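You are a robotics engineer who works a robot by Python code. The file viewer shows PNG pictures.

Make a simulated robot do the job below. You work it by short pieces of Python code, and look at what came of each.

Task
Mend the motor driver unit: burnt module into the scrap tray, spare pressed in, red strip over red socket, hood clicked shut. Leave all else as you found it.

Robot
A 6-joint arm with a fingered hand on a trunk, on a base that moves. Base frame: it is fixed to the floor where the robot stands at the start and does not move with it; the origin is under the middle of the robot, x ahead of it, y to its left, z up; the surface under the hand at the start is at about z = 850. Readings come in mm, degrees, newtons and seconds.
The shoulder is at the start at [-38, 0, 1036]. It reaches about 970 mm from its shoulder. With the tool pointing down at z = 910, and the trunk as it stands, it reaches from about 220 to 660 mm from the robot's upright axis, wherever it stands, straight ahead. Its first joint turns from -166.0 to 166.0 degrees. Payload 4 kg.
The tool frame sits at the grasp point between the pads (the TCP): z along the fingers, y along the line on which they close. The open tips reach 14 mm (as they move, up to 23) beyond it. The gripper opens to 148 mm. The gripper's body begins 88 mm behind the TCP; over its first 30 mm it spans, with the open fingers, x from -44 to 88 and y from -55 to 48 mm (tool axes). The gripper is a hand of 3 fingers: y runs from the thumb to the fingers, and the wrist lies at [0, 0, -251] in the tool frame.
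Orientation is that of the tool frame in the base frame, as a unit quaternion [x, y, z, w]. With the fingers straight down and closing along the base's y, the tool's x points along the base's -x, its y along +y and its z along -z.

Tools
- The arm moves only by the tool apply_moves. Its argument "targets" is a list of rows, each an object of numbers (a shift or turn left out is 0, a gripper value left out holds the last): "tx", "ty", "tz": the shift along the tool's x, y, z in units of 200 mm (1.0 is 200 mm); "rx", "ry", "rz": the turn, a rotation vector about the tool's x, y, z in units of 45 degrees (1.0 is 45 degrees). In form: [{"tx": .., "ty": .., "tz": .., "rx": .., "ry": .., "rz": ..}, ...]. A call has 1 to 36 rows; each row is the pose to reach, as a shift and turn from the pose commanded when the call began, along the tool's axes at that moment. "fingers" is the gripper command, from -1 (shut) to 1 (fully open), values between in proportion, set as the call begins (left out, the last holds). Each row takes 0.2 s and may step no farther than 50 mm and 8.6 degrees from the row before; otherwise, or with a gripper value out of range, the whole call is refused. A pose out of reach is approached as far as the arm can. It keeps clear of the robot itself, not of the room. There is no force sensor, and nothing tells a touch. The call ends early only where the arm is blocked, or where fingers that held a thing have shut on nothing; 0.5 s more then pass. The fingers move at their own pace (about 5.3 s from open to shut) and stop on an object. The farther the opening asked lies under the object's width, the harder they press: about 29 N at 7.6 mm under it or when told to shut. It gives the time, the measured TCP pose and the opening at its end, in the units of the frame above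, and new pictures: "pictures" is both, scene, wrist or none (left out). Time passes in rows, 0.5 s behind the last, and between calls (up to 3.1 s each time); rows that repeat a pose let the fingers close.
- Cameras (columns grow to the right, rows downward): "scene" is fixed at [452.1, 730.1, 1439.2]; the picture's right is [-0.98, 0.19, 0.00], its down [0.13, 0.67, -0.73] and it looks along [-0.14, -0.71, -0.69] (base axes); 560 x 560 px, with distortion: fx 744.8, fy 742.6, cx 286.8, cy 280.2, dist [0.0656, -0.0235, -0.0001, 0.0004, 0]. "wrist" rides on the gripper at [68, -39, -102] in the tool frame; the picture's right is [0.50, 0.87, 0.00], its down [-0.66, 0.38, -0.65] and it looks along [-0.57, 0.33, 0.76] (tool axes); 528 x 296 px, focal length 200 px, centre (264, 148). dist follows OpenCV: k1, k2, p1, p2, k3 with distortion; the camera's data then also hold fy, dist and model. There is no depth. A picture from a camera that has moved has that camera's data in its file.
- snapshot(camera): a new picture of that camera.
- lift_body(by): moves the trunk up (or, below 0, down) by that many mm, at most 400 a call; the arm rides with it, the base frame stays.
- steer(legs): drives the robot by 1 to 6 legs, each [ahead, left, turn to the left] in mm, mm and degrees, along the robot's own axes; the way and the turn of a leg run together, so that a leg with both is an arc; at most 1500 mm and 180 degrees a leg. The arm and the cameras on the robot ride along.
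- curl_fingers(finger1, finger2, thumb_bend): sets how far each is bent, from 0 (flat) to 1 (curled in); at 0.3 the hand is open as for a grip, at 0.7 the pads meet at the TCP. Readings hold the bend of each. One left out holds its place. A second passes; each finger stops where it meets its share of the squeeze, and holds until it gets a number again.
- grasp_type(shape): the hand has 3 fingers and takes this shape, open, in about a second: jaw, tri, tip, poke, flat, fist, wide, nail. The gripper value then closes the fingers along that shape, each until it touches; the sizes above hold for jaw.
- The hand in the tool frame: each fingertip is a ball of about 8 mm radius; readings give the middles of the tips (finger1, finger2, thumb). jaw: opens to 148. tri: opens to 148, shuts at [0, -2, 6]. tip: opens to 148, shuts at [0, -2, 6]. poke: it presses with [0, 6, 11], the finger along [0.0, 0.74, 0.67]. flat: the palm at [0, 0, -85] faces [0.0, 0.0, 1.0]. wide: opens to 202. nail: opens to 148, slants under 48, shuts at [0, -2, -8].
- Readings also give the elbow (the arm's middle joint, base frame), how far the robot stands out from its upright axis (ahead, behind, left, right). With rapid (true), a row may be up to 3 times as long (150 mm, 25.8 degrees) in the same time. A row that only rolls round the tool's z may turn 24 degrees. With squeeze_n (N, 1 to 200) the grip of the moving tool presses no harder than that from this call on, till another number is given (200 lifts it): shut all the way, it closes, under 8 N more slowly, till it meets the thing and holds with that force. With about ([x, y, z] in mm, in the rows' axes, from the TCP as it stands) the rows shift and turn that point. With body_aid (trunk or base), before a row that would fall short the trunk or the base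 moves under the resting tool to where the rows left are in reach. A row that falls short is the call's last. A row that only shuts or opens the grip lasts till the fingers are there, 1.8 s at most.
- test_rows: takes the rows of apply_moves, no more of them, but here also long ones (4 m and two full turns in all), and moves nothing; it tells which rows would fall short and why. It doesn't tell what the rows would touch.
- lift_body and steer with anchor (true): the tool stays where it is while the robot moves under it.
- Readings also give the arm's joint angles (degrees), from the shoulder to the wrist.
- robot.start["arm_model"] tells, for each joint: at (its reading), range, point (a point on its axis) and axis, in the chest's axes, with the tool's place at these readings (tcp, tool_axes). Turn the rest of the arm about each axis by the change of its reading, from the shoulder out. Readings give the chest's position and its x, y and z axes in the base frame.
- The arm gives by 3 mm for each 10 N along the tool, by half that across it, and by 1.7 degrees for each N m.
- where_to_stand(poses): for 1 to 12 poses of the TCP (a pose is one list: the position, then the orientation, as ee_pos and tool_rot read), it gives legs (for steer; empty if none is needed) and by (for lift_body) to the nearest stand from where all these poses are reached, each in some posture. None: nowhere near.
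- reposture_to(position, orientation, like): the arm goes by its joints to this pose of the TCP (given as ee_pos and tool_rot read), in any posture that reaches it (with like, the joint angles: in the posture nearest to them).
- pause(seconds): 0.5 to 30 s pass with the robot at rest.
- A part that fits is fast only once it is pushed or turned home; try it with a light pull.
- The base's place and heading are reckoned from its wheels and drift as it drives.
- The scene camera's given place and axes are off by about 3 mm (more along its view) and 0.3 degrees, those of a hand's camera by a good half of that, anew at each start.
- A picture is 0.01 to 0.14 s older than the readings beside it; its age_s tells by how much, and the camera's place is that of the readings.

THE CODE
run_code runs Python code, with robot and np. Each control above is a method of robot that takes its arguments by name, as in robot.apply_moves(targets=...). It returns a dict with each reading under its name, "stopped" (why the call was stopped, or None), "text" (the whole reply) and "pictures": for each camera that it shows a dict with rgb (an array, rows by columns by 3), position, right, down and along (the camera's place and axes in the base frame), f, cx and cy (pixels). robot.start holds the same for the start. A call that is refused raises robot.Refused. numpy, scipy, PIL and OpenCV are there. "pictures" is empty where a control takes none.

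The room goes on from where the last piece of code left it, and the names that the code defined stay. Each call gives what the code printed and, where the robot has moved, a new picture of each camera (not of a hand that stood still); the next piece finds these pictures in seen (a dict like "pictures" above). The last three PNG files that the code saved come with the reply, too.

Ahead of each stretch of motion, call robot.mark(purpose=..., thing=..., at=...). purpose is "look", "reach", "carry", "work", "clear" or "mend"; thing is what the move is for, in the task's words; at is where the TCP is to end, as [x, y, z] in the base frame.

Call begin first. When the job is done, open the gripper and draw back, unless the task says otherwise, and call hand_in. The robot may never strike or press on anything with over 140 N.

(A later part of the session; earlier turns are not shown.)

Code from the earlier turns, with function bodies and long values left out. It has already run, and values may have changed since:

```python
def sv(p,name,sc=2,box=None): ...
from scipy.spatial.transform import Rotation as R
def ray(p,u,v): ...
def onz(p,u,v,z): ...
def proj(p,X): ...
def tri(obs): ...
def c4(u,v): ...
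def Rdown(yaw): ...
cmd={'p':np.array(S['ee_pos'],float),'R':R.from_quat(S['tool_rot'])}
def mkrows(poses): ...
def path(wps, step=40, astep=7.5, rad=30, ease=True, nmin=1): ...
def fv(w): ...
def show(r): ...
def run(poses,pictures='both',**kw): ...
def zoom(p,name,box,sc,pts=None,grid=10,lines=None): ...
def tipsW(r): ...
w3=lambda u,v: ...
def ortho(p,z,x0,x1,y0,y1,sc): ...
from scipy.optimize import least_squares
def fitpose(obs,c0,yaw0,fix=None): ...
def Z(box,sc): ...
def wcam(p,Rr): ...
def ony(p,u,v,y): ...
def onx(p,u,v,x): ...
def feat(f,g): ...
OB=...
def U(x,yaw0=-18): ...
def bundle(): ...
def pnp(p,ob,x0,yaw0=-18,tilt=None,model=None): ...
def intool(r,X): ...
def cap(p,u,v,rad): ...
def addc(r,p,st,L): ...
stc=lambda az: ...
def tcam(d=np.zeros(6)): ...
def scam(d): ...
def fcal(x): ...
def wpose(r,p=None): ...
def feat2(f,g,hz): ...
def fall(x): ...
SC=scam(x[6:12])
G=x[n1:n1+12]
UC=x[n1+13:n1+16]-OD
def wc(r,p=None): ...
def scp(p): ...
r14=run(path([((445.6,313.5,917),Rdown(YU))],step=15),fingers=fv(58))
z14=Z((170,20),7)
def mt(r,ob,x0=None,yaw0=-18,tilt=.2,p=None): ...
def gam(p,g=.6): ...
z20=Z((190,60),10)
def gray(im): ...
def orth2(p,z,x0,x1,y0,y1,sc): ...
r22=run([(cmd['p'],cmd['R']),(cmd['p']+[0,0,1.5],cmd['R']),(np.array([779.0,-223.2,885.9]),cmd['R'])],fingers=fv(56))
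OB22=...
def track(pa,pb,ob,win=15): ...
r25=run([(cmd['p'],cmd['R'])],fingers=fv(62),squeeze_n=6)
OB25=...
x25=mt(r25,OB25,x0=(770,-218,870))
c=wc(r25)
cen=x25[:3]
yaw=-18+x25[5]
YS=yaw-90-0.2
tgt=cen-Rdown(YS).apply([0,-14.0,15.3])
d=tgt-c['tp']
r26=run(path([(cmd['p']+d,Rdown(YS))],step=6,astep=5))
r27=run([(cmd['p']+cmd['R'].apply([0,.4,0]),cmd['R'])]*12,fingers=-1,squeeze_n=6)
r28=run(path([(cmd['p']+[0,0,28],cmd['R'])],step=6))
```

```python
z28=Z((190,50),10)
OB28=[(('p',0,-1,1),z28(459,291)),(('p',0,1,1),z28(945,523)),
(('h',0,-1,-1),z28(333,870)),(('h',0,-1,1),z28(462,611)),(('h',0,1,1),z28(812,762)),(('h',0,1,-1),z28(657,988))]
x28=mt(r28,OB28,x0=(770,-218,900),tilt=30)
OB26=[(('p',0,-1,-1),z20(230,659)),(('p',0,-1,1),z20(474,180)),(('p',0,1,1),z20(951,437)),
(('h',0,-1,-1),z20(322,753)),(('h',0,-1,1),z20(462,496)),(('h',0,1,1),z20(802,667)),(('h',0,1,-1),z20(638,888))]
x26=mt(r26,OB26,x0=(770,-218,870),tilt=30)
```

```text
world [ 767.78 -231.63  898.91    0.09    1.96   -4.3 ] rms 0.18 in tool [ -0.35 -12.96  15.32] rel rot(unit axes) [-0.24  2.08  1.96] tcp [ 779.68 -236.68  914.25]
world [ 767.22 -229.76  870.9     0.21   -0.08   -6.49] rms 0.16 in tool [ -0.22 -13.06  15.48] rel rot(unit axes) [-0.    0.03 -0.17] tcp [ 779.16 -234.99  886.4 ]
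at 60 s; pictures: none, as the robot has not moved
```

```python
def inhand(r,xx):
    c=wc(r);cc,Rr=U(xx);return c['tR'].inv().apply(cc-c['tp']),c['tR'].inv()*Rr
mp,mR=inhand(r28,x28)
RU=R.from_euler('z',-18.25,degrees=True)
Rt=RU*mR.inv();pt=np.array([434.3,316.6,905.4])-Rt.apply(mp);print(pt,np.degrees((Rt*Rdown(-108.25).inv()).as_rotvec()))
ps=path([((765,-230,965),cmd['R']),((610,-110,985),Rdown(-113)),(pt+[0,0,62],Rt),(pt+[0,0,20],Rt)],step=38,rad=40)
print(np.array([p for p,_ in ps]))
r29=run(ps)
zoom(gam(r29['pictures']['wrist'],.8),'w.png',(170,20,370,200),7);zoom(r29['pictures']['scene'],'s.png',(160,350,270,460),9)
```

```text
[446.02 312.57 921.18] [-0.42 -2.05 -1.96]
[[ 773.67 -234.08  933.44]
 [ 758.36 -224.35  959.97]
 [ 730.24 -203.09  969.49]
 [ 701.25 -180.65  973.23]
 [ 672.27 -158.21  976.97]
 [ 643.28 -135.77  980.71]
 [ 616.98 -110.28  983.7 ]
 [ 598.06  -78.81  984.83]
 [ 584.59  -44.52  984.72]
 [ 571.26  -10.17  984.57]
 [ 557.93   24.18  984.42]
 [ 544.6    58.53  984.27]
 [ 531.27   92.88  984.12]
 [ 517.95  127.23  983.98]
 [ 504.62  161.58  983.83]
 [ 491.29  195.93  983.68]
 [ 477.96  230.28  983.53]
 [ 464.63  264.62  983.38]
 [ 451.42  298.66  979.99]
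 [ 446.02  312.57  957.76]
 [ 446.02  312.57  941.18]]
t 64.7 stopped None pos [446.2, 313.2, 939.3] cmd [446.02 312.57 941.18] roterr [0.02 0.07 0.  ] w 24.8 bend [0.7, 0.71, 0.58] tips [[7.3, 4.3, 4.4], [-4.6, 3.7, 5.0], [0.6, -29.2, 6.0]] j [-52.2, 33.0, 0.0, 92.7, -11.1, 49.0, 79.3] base [120.8, -109.3, 0.2]
at 65 s; pictures: scene, wrist, w.png, s.png
```

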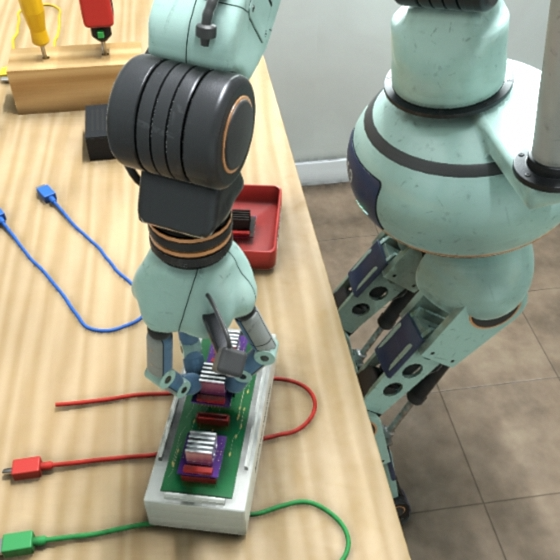

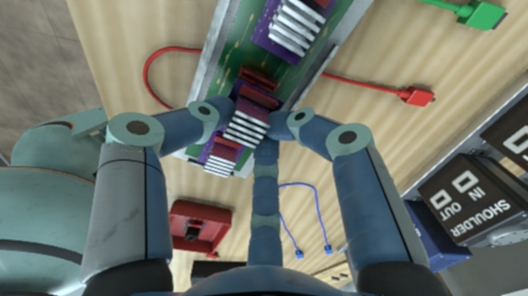

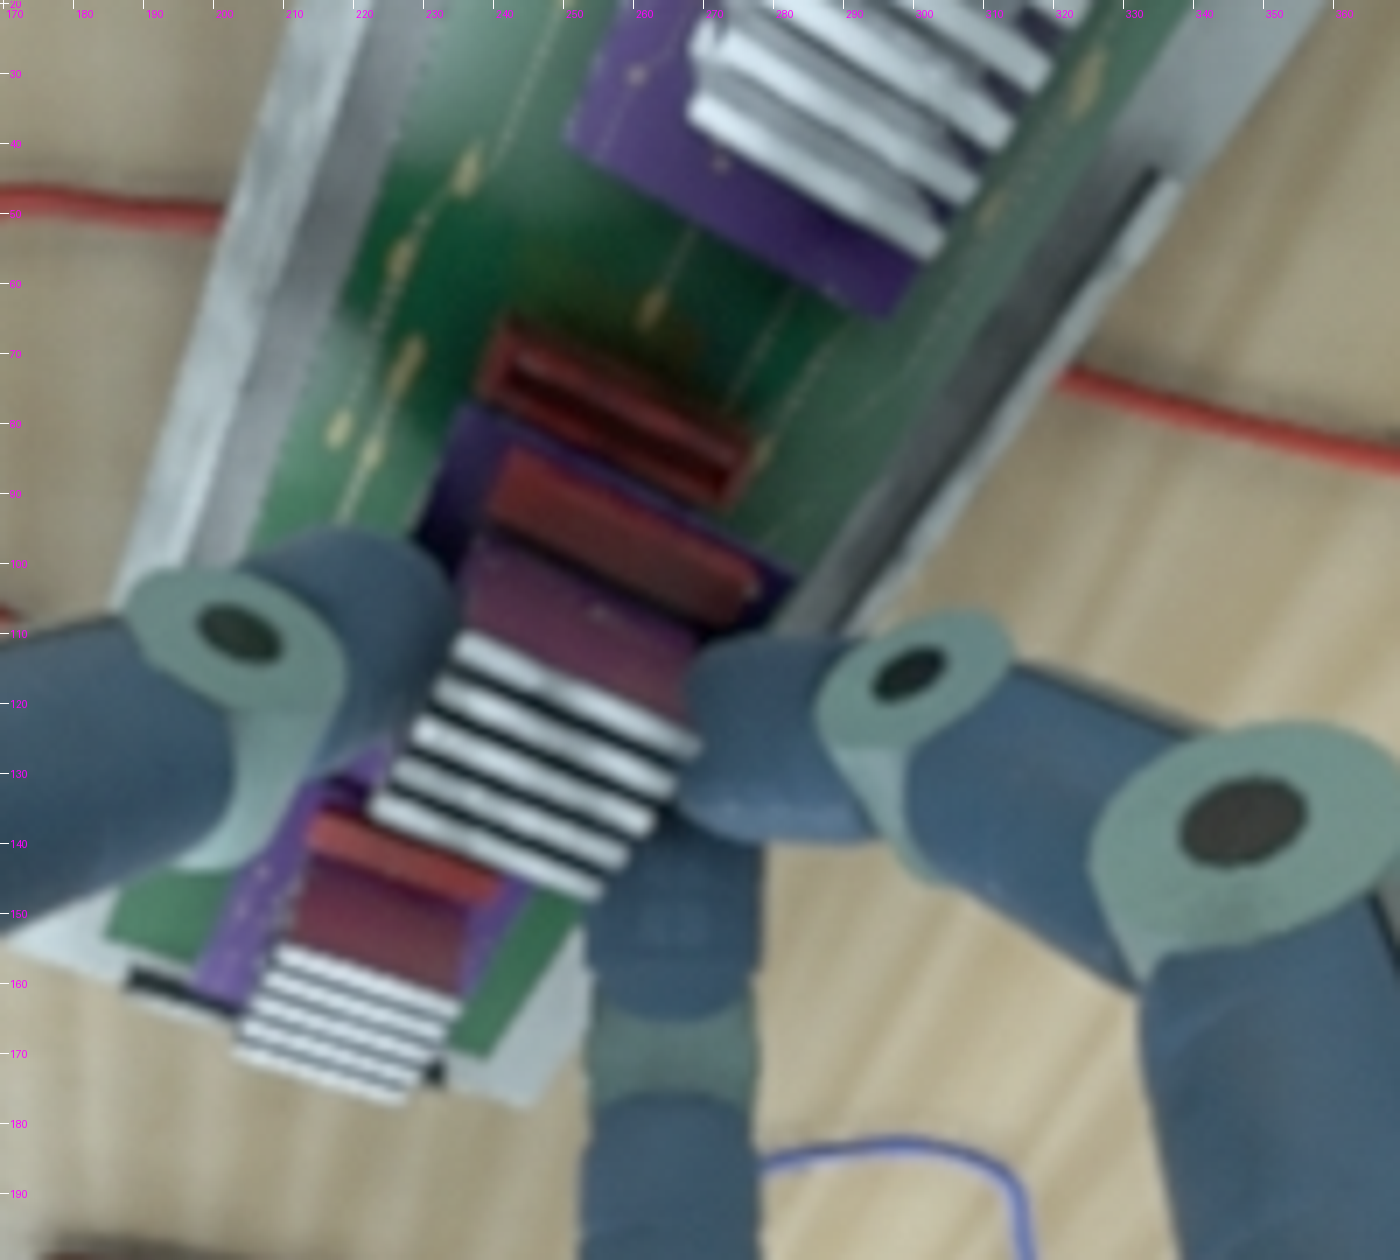

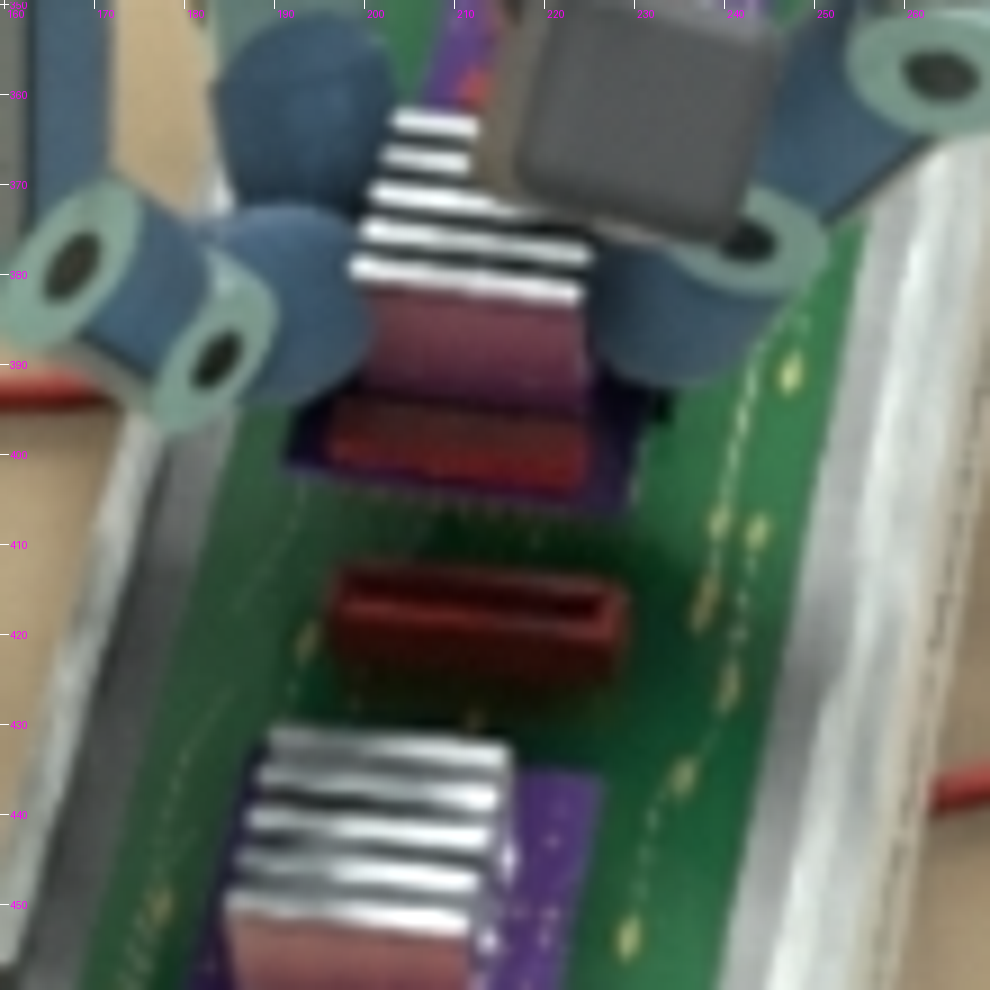

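```python
U29=[(('p',1,-1,-1),z14(558,136)),(('p',1,1,-1),z14(880,324)),(('p',-1,-1,-1),z14(186,984)),
(('h',1,-1,-1),z14(684,116)),(('h',1,1,-1),z14(930,263)),(('h',-1,-1,1),z14(281,944)),(('h',-1,1,1),z14(463,1003)),(('h',-1,-1,-1),z14(230,1053)),(('h',-1,1,-1),z14(404,1108)),(('g',0,-1,-1),z14(101,937)),(('g',0,1,-1),z14(486,1061)),(('b',0,1,-1),z14(532,1111))]
M29=[(('p',0,-1,1),z14(460,408)),(('p',0,1,1),z14(801,578)),(('h',0,-1,-1),z14(367,816)),(('h',0,-1,1),z14(463,631)),(('h',0,1,1),z14(704,741)),(('h',0,1,-1),z14(594,903))]
z29=Z((160,350),9)
S29=[(('h',0,1,-1),z29(395,108)),(('h',0,1,1),z29(347,275)),(('h',0,-1,1),z29(582,303)),(('p',0,1,1),z29(279,459)),(('p',0,-1,1),z29(629,505))]
def rel(r,Uo,Mo,So=None):
    c=wc(r);xu,e=pnp(c,Uo,UC,tilt=.2);cu,Ru=U(xu)
    xs,e2=pnp(SC,OB['s'],UC,tilt=.1);cs,Rs=U(xs)
    Mm=np.array([feat(o[0],G) for o in Mo]);uv=np.array([o[1] for o in Mo])
    def f(x,use):
        Rr=R.from_rotvec(np.radians(x[3:]))
        res=[(proj(c,cu+Ru.apply(x[:3]+Rr.apply(Mm)))-uv).ravel()]
        if use: res.append((proj(SC,cs+Rs.apply(x[:3]+Rr.apply([feat(o[0],G) for o in So])))-np.array([o[1] for o in So])).ravel())
        return np.concatenate(res)
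    print('unit',xu,e,e2,'tcp in unit',Ru.inv().apply(c['tp']-cu))
    for use in([0,1] if So else [0]):
        s=least_squares(f,np.r_[0,0,10,0,0,0.],args=(use,));print('module in unit',s.x,'rms',np.sqrt(np.mean(s.fun**2)).round(2),'sd',.3*np.sqrt(np.diag(np.linalg.inv(s.jac.T@s.jac))))
    return s.x
e29=rel(r29,U29,M29,S29)
```

```text
unit [434.77 316.95 905.08  -0.04   0.07  -0.09] 0.32 0.26 tcp in unit [12.1  -0.59 34.59]
module in unit [-0.77 -0.18 19.46 -1.02 -0.44 -0.97] rms 0.14 sd [0.22 0.27 0.43 0.64 0.62 0.41]
module in unit [-0.61 -0.35 19.12 -1.16 -0.64 -0.94] rms 0.18 sd [0.19 0.25 0.38 0.56 0.52 0.35]
at 65 s; pictures: none, as the robot has not moved
```

```python
def corr(e,zt,gain=(1,1,1)):
    # move so that the module goes from offset e to (0,0,zt)
    dR=RU*R.from_rotvec(-np.radians(e[3:]*np.array(gain)))*RU.inv()
    m=cmd['p']+cmd['R'].apply(mp)+RU.apply([-e[0],-e[1],zt-e[2]])
    Rn=dR*cmd['R'];return m-Rn.apply(mp),Rn
robot.mark(purpose="work",thing="spare module",at=[447,313,918])
r30=run(path([corr(e29,9.5,(.7,.7,1))],step=5))
zoom(gam(r30['pictures']['wrist'],.8),'w.png',(170,20,370,200),7);zoom(r30['pictures']['scene'],'s.png',(160,350,270,460),9)
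```

```text
t 65.4 stopped None pos [446.6, 312.4, 931.2] cmd [446.82 312.66 931.45] roterr [-0.06  0.07  0.06] w 24.7 bend [0.7, 0.71, 0.58] tips [[7.3, 4.3, 4.4], [-4.6, 3.7, 5.0], [0.6, -29.2, 6.0]] j [-51.7, 33.4, 0.0, 93.5, -10.2, 47.0, 77.6] base [120.8, -109.3, 0.2]
at 65 s; pictures: scene, wrist, w.png, s.png
```

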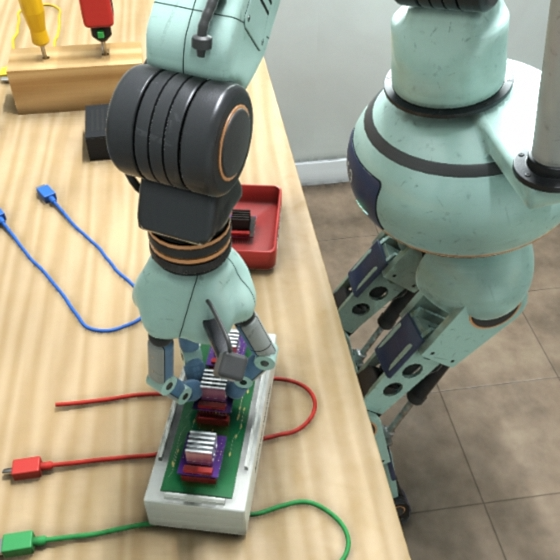

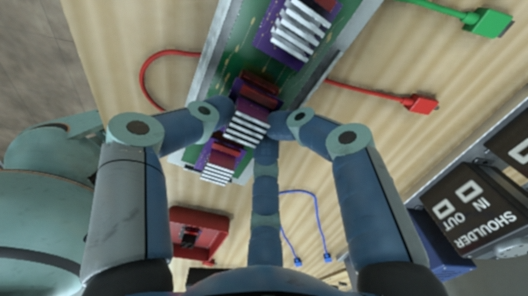

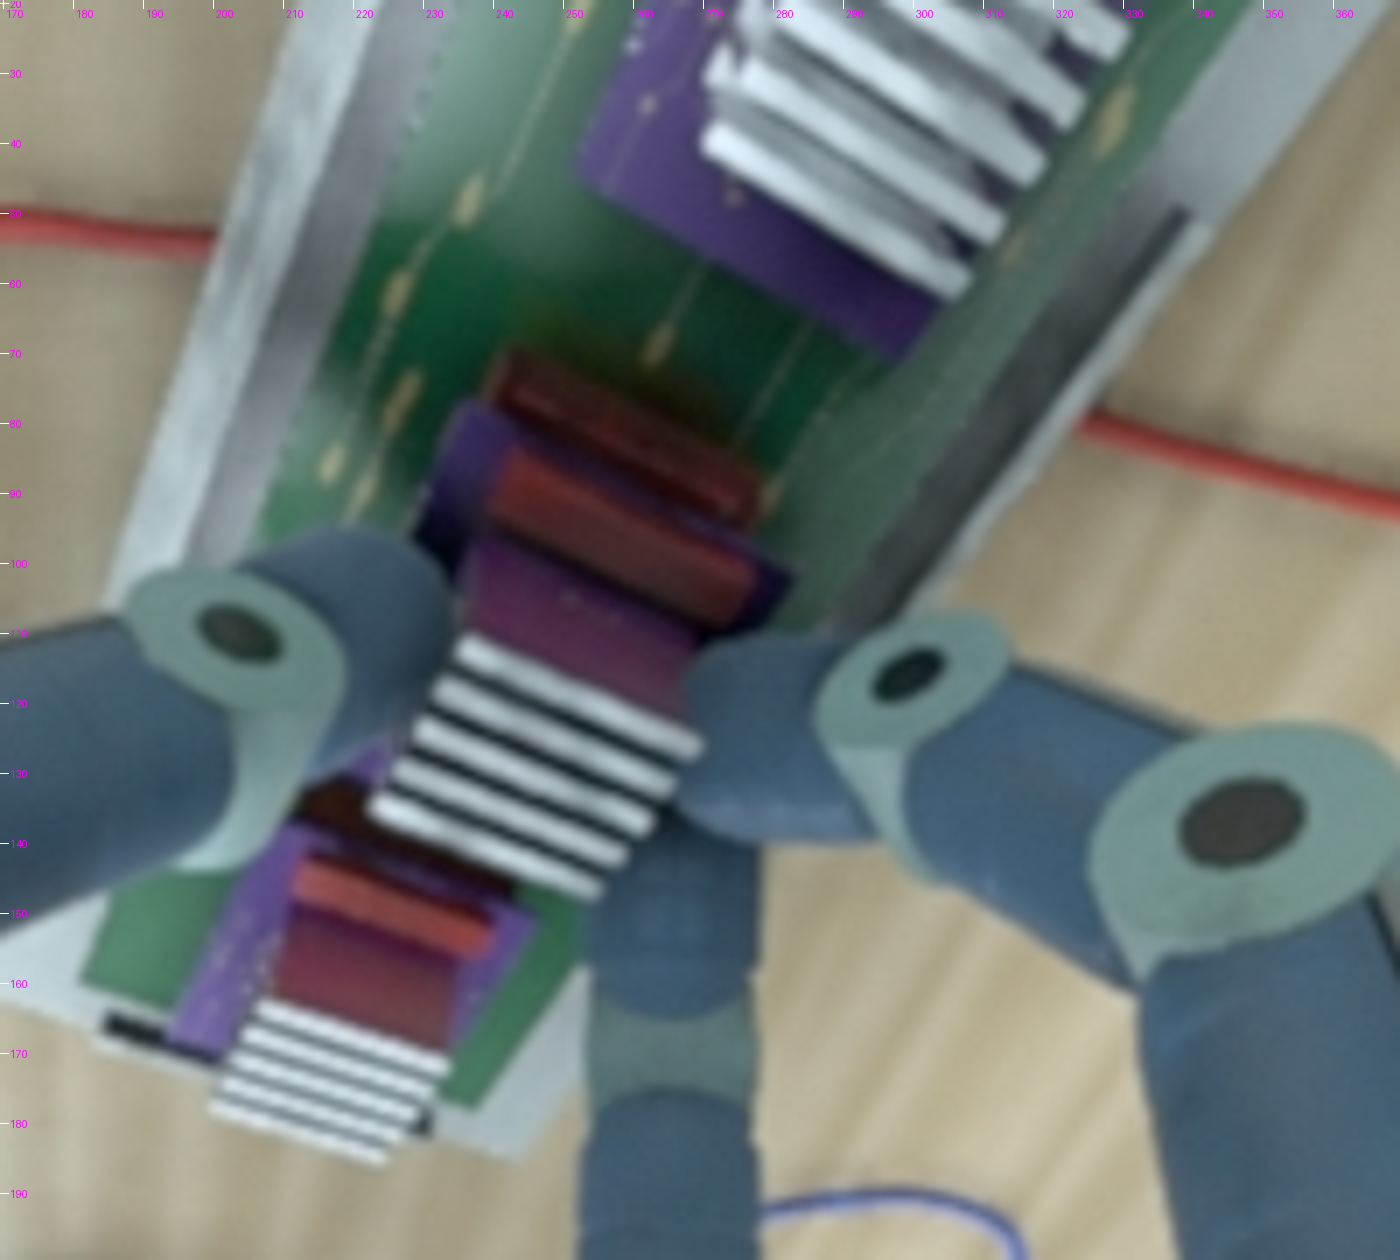

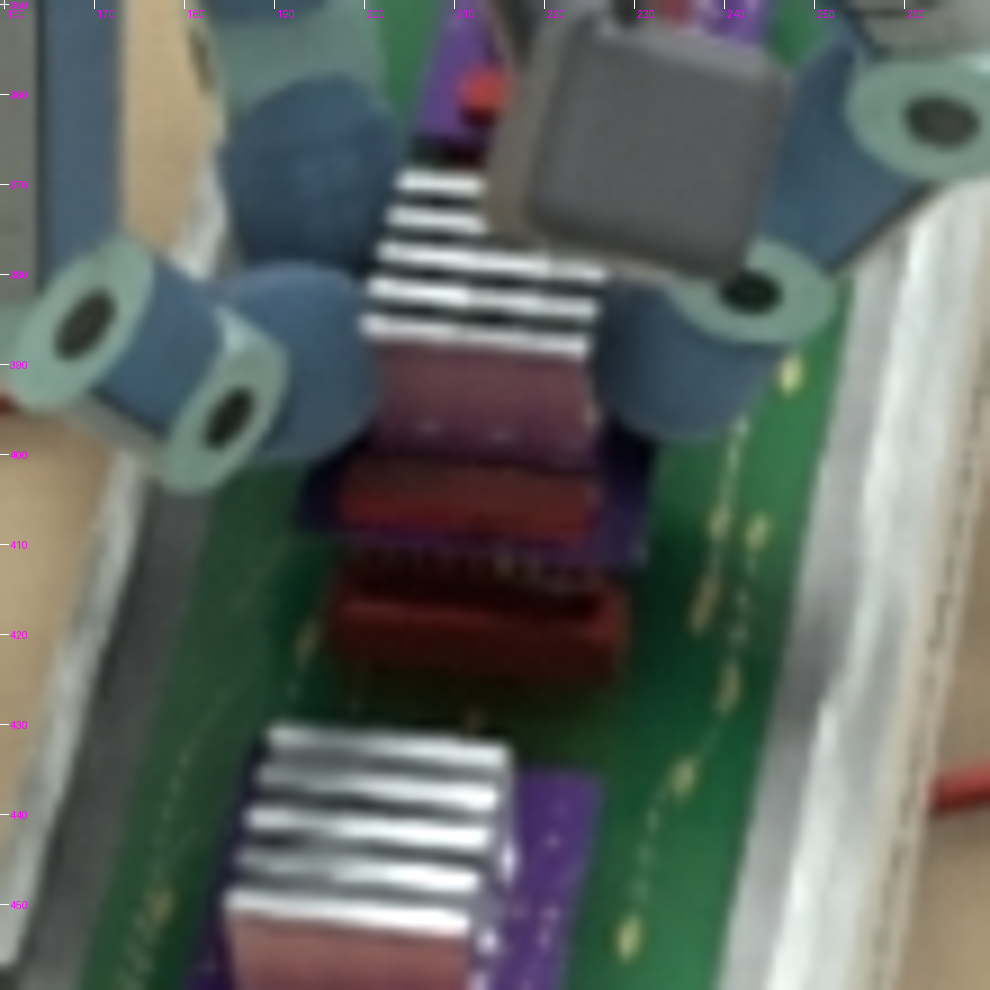

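```python
U30=[(('p',1,-1,-1),z14(568,175)),(('p',1,1,-1),z14(903,369)),(('p',-1,-1,-1),z14(162,1031)),(('p',-1,1,1),z14(540,916)),
(('h',1,-1,-1),z14(697,149)),(('h',1,1,-1),z14(957,304)),(('h',1,1,1),z14(1132,36)),(('h',-1,-1,1),z14(260,996)),(('h',-1,1,1),z14(453,1059)),(('h',-1,-1,-1),z14(205,1108)),(('h',-1,1,-1),z14(385,1168)),(('g',0,-1,-1),z14(77,979)),(('g',0,1,-1),z14(473,1112)),(('b',0,1,-1),z14(519,1164))]
S30=[(('h',0,1,-1),z29(401,169)),(('h',0,1,1),z29(358,333)),(('h',0,-1,1),z29(588,358)),(('p',0,1,1),z29(291,517)),(('p',0,-1,1),z29(640,558))]
e30=rel(r30,U30,M29,S30)
```

```text
unit [435.17 316.45 904.35  -0.07  -0.06  -0.23] 0.34 0.26 tcp in unit [11.99 -0.16 26.44]
module in unit [-1.07  0.22 11.48 -0.23  0.25  0.09] rms 0.14 sd [0.22 0.27 0.44 0.64 0.62 0.4 ]
module in unit [-0.84 -0.09 10.8  -0.48 -0.08  0.1 ] rms 0.26 sd [0.19 0.25 0.39 0.56 0.52 0.35]
at 65 s; pictures: none, as the robot has not moved
```

```python
e=np.array([-0.95,0,11,0,0,0])
r31=run([corr(e,z) for z in(10,8.5,7,5,3)])
zoom(gam(r31['pictures']['wrist'],.8),'w.png',(170,20,370,200),7);zoom(r31['pictures']['scene'],'s.png',(160,350,270,460),9)
```

```text
t 66.7 stopped None pos [448.5, 312.3, 926.0] cmd [447.73 312.36 923.45] roterr [0.13 0.2  0.07] w 24.5 bend [0.7, 0.71, 0.58] tips [[7.3, 4.3, 4.4], [-4.6, 3.7, 5.0], [0.6, -29.2, 6.0]] j [-51.4, 34.2, 0.0, 93.3, -10.2, 46.4, 77.2] base [120.8, -109.3, 0.2]
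at 67 s; pictures: scene, wrist, w.png, s.png
```

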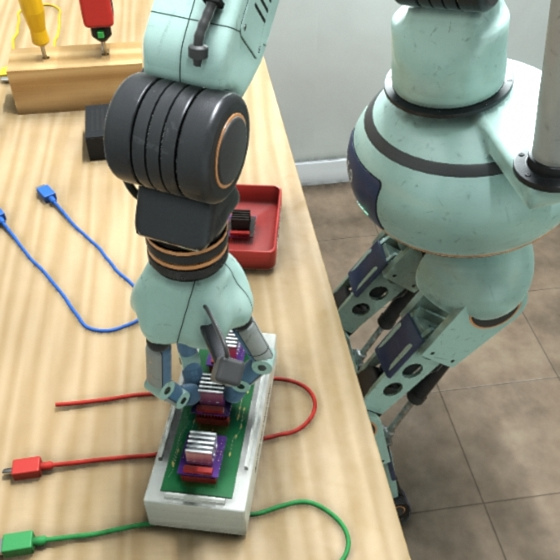

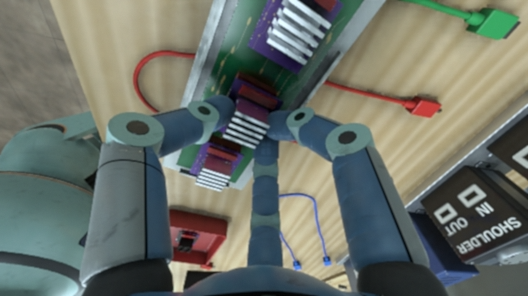

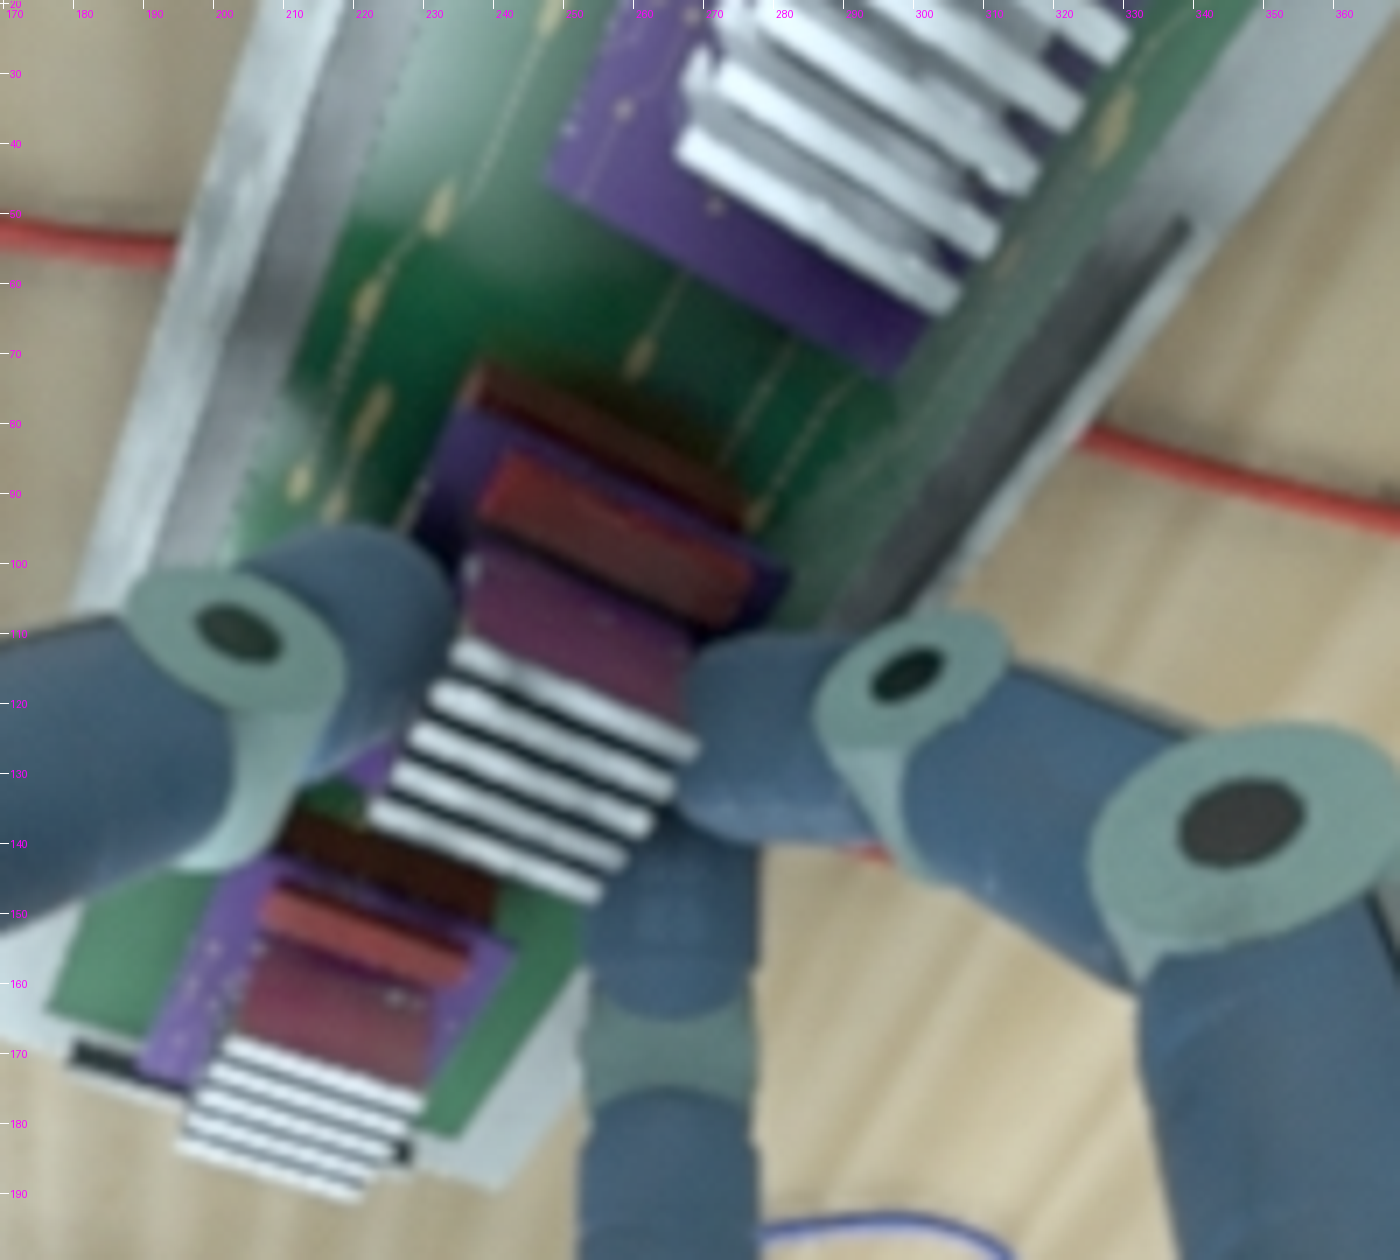

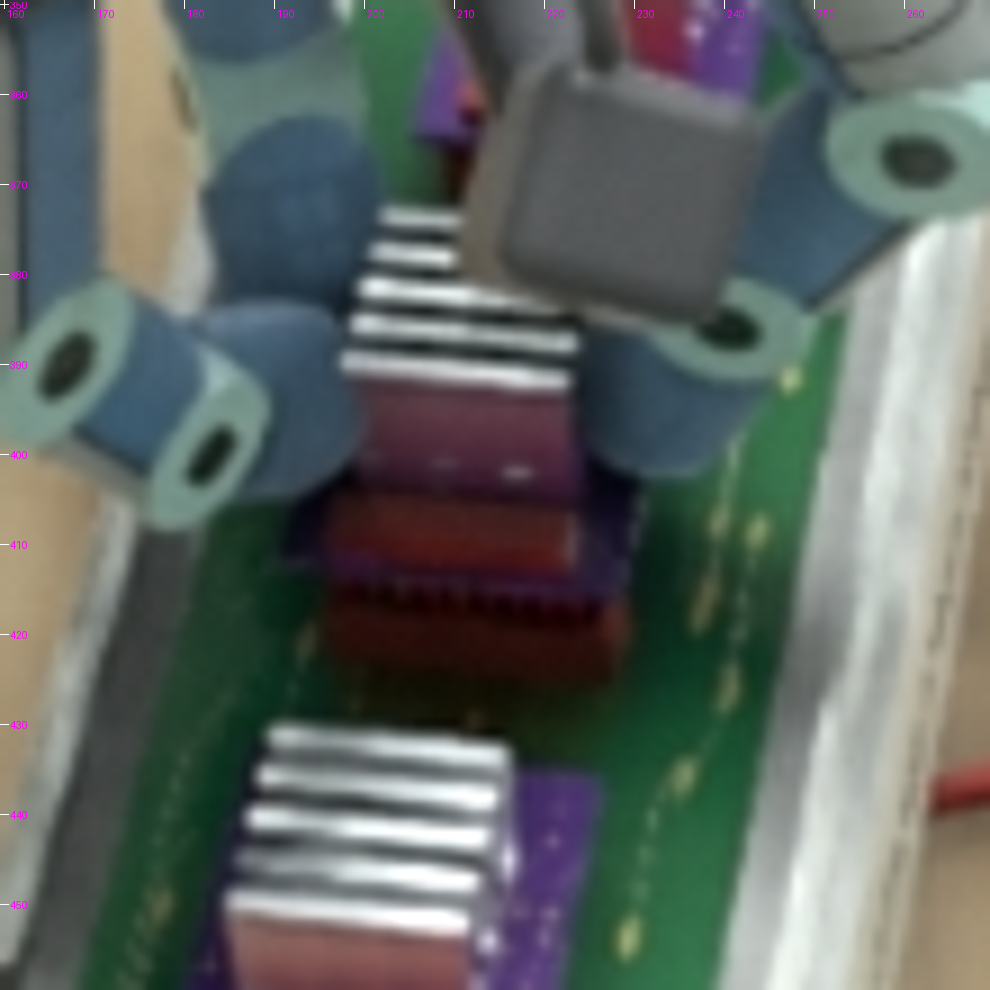

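```python
U31=[(('p',1,-1,-1),z14(540,181)),(('p',1,1,-1),z14(891,385)),(('p',-1,-1,-1),z14(133,1063)),(('p',-1,1,1),z14(519,945)),
(('h',1,-1,-1),z14(672,157)),(('h',1,1,-1),z14(945,319)),(('h',1,1,1),z14(1133,36)),(('h',-1,-1,1),z14(228,1034)),(('h',-1,1,1),z14(427,1097)),(('h',-1,-1,-1),z14(173,1147)),(('h',-1,1,-1),z14(358,1207)),(('g',0,-1,-1),z14(44,1009)),(('g',0,1,-1),z14(453,1142)),(('b',0,1,-1),z14(500,1194))]
M31=[(('p',0,-1,1),z14(458,410)),(('p',0,1,1),z14(799,578)),(('h',0,-1,-1),z14(366,822)),(('h',0,-1,1),z14(461,636)),(('h',0,1,1),z14(702,743)),(('h',0,1,-1),z14(594,907))]
S31=[(('h',0,1,-1),z29(383,204)),(('h',0,1,1),z29(340,369)),(('h',0,-1,1),z29(570,391)),(('p',0,1,1),z29(275,553)),(('p',0,-1,1),z29(625,588))]
e31=rel(r31,U31,M31,S31)
zoom(gam(r31['pictures']['scene'],.55),'s.png',(185,385,240,432),18);zoom(gam(r30['pictures']['scene'],.55),'s1.png',(185,385,240,432),18);zoom(gam(r14['pictures']['scene'],.55),'s2.png',(185,385,240,432),18)
```

```text
unit [434.2  316.25 905.15  -0.08   0.02  -0.25] 0.32 0.26 tcp in unit [14.32  0.   20.06]
module in unit [ 1.09  0.37  5.63 -0.06  0.69  0.35] rms 0.23 sd [0.22 0.26 0.43 0.64 0.62 0.4 ]
module in unit [ 1.19  0.21  5.33 -0.29  0.44  0.4 ] rms 0.22 sd [0.19 0.25 0.38 0.56 0.52 0.35]
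at 67 s; pictures: s.png, s1.png, s2.png
```

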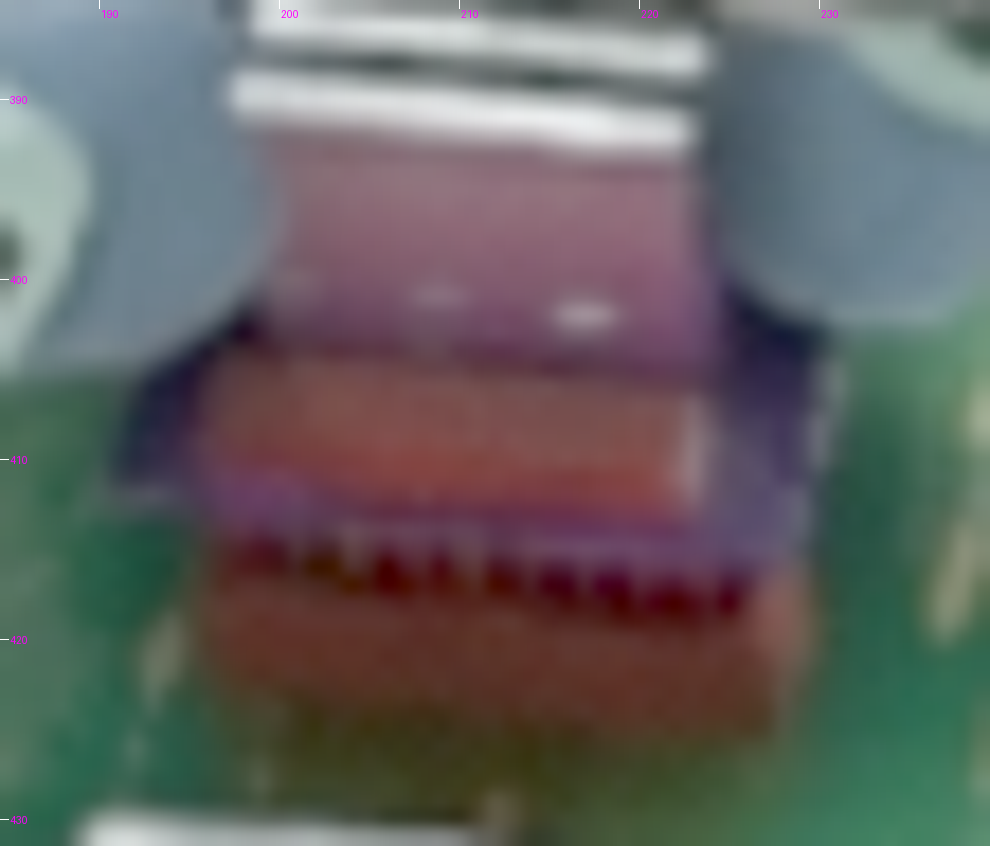

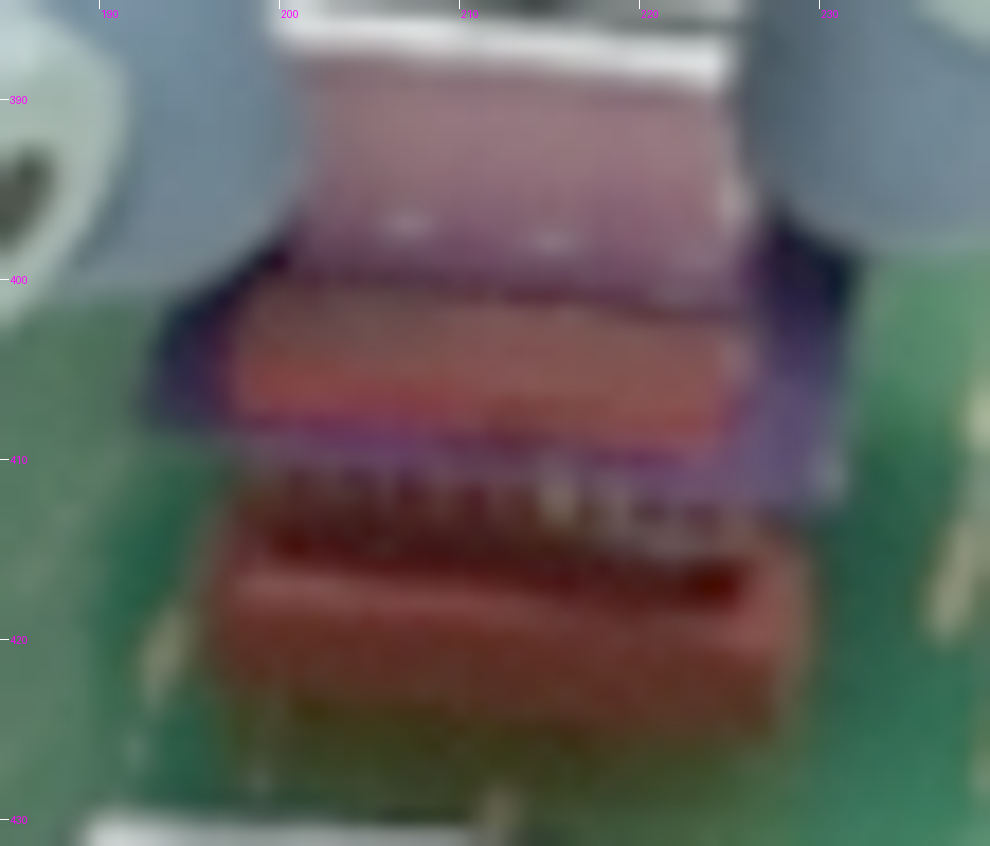

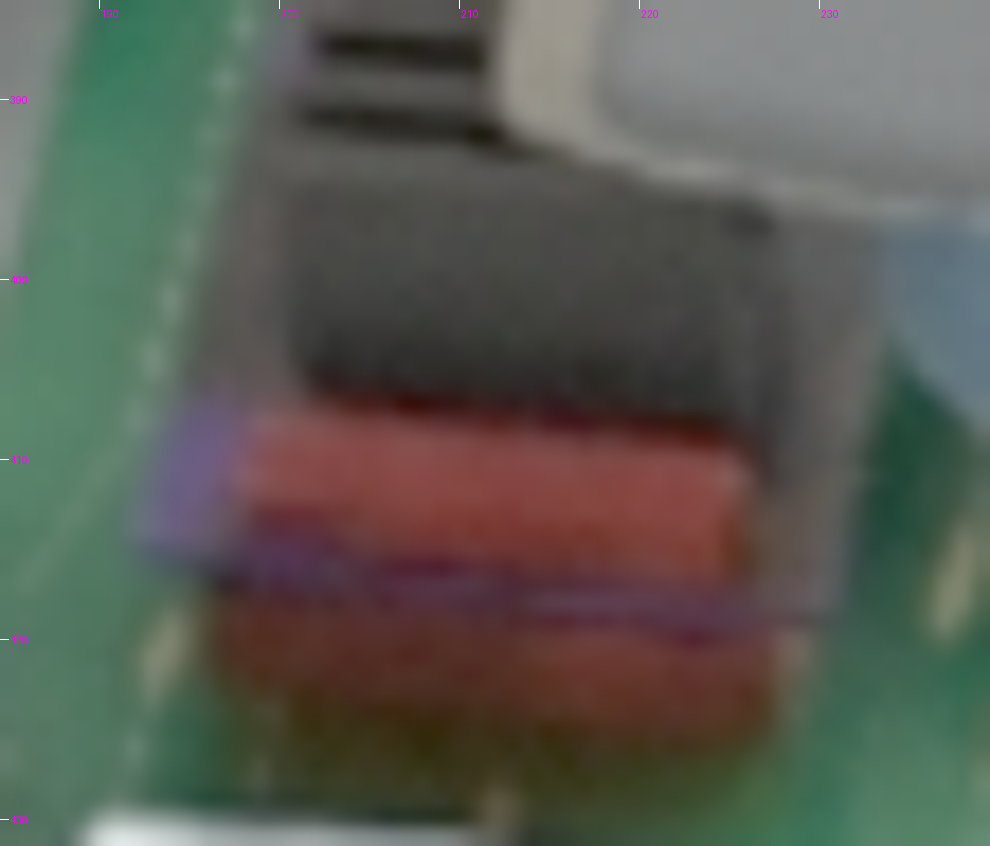

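```python
p0=cmd['p'].copy();du=RU.apply([-0.8,-0.1,0])
r32=run([(p0+du+[0,0,z],cmd['R']) for z in(0.5,0,-1.5,-3)])
zoom(gam(r32['pictures']['wrist'],.8),'w.png',(170,20,370,200),7);zoom(r32['pictures']['scene'],'s.png',(160,350,270,460),9);zoom(gam(r32['pictures']['scene'],.55),'s1.png',(185,385,240,432),18)
```

```text
t 67.8 stopped None pos [447.3, 312.2, 923.0] cmd [446.93 312.51 920.45] roterr [0.2  0.11 0.07] w 25.0 bend [0.7, 0.71, 0.58] tips [[7.3, 4.3, 4.4], [-4.2, 4.1, 4.4], [0.6, -29.2, 6.0]] j [-51.4, 34.3, 0.0, 93.5, -10.1, 46.1, 77.3] base [120.8, -109.3, 0.2]
at 68 s; pictures: scene, wrist, w.png, s.png, s1.png
```

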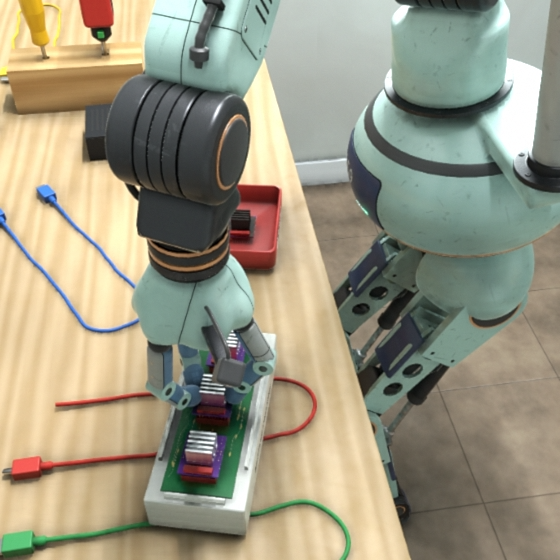

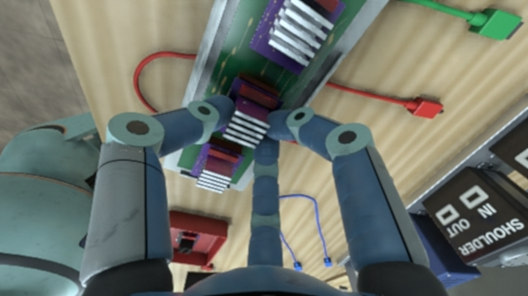

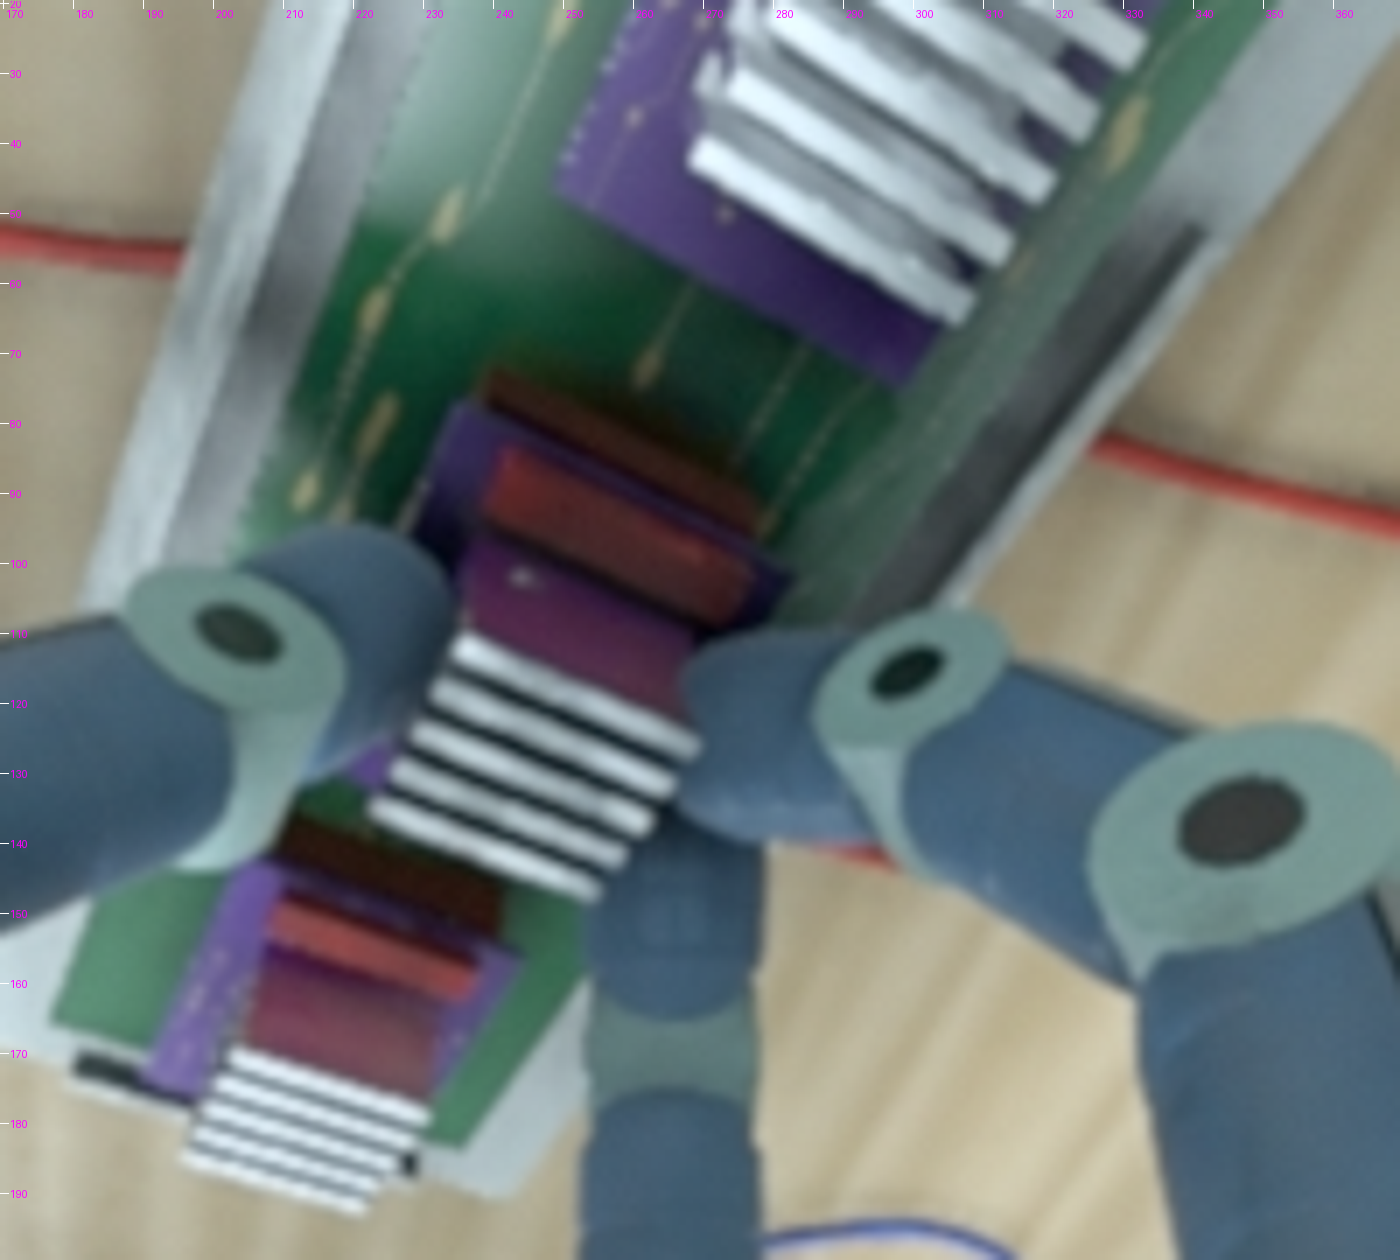

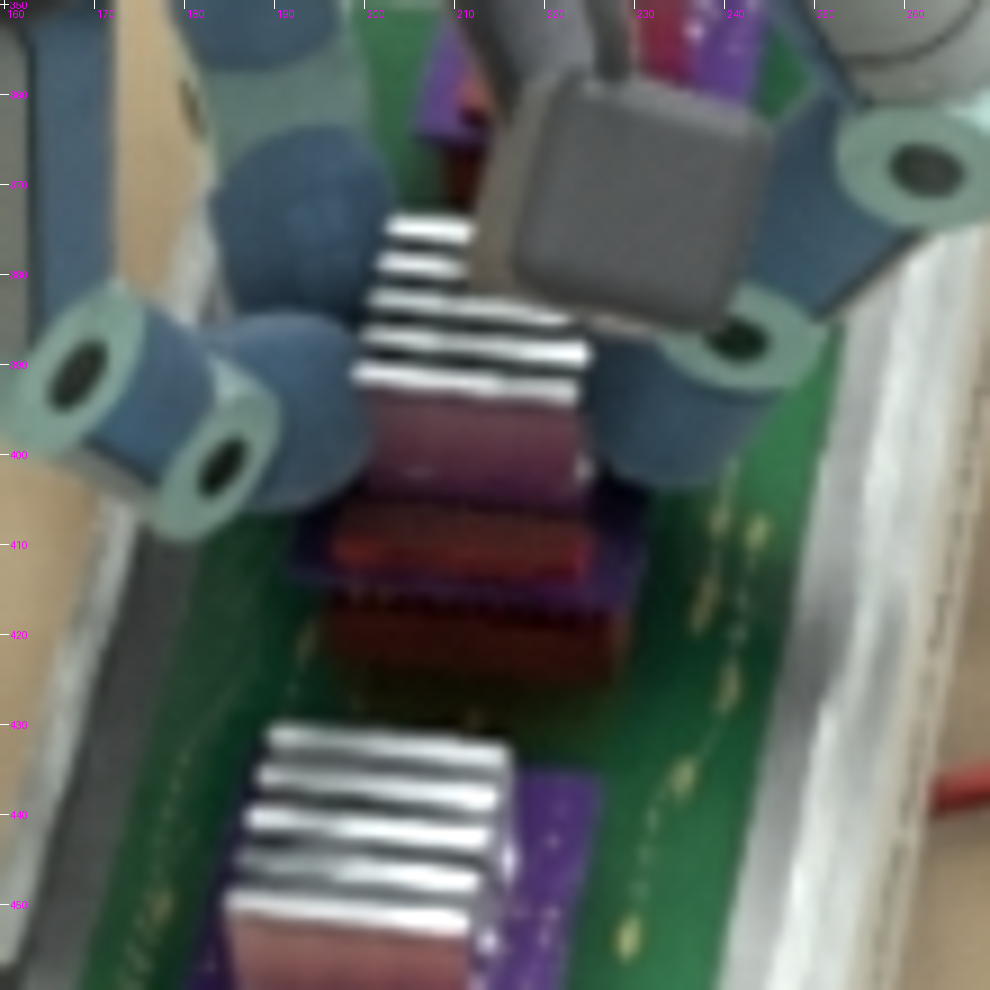

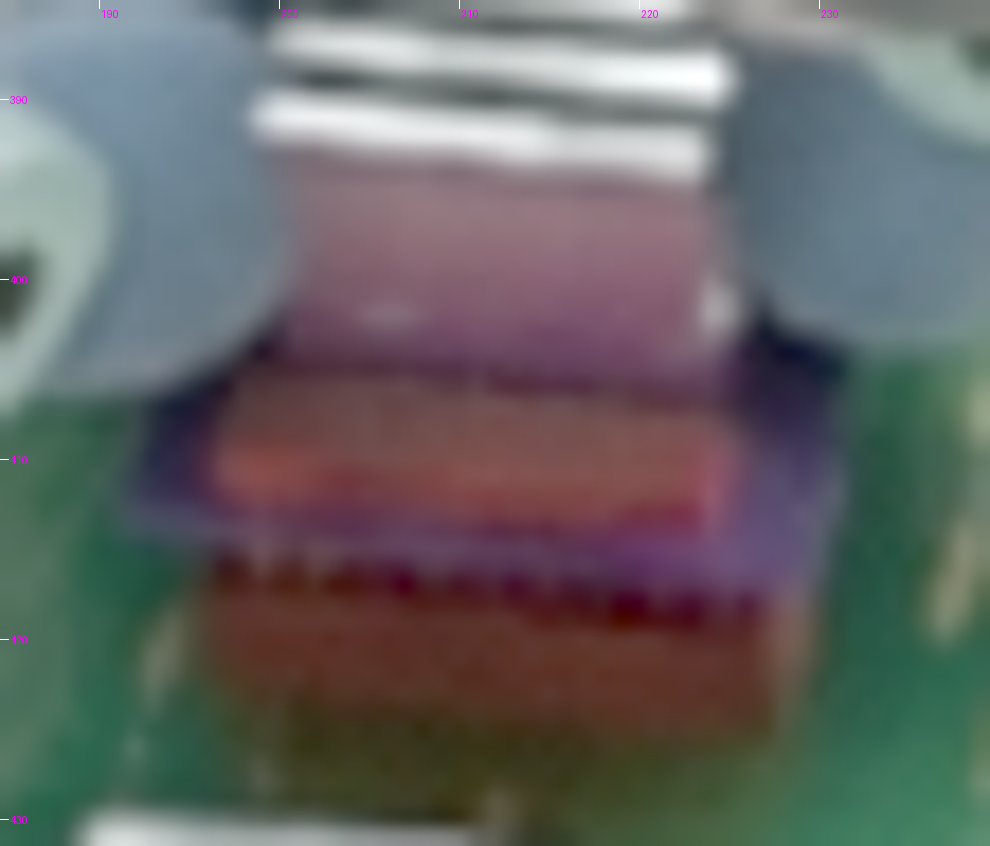

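```python
p0=cmd['p'].copy()
r33=run([(p0+[0,0,z],cmd['R']) for z in(-.5,-1.5,-3,-4.5,-6)],fingers=-1,squeeze_n=14)
zoom(gam(r33['pictures']['wrist'],.8),'w.png',(170,20,370,200),7);zoom(r33['pictures']['scene'],'s.png',(160,350,270,460),9);zoom(gam(r33['pictures']['scene'],.55),'s1.png',(185,385,240,432),18)
```

```text
t 69.0 stopped None pos [446.3, 312.9, 918.1] cmd [446.93 312.51 914.45] roterr [0.29 0.18 0.07] w 25.5 bend [0.71, 0.72, 0.58] tips [[7.0, 4.3, 2.9], [-3.5, 4.3, 3.7], [-0.4, -29.6, 5.3]] j [-51.4, 34.6, 0.0, 93.7, -10.1, 45.6, 77.3] base [120.8, -109.3, 0.2]
at 69 s; pictures: scene, wrist, w.png, s.png, s1.png
```

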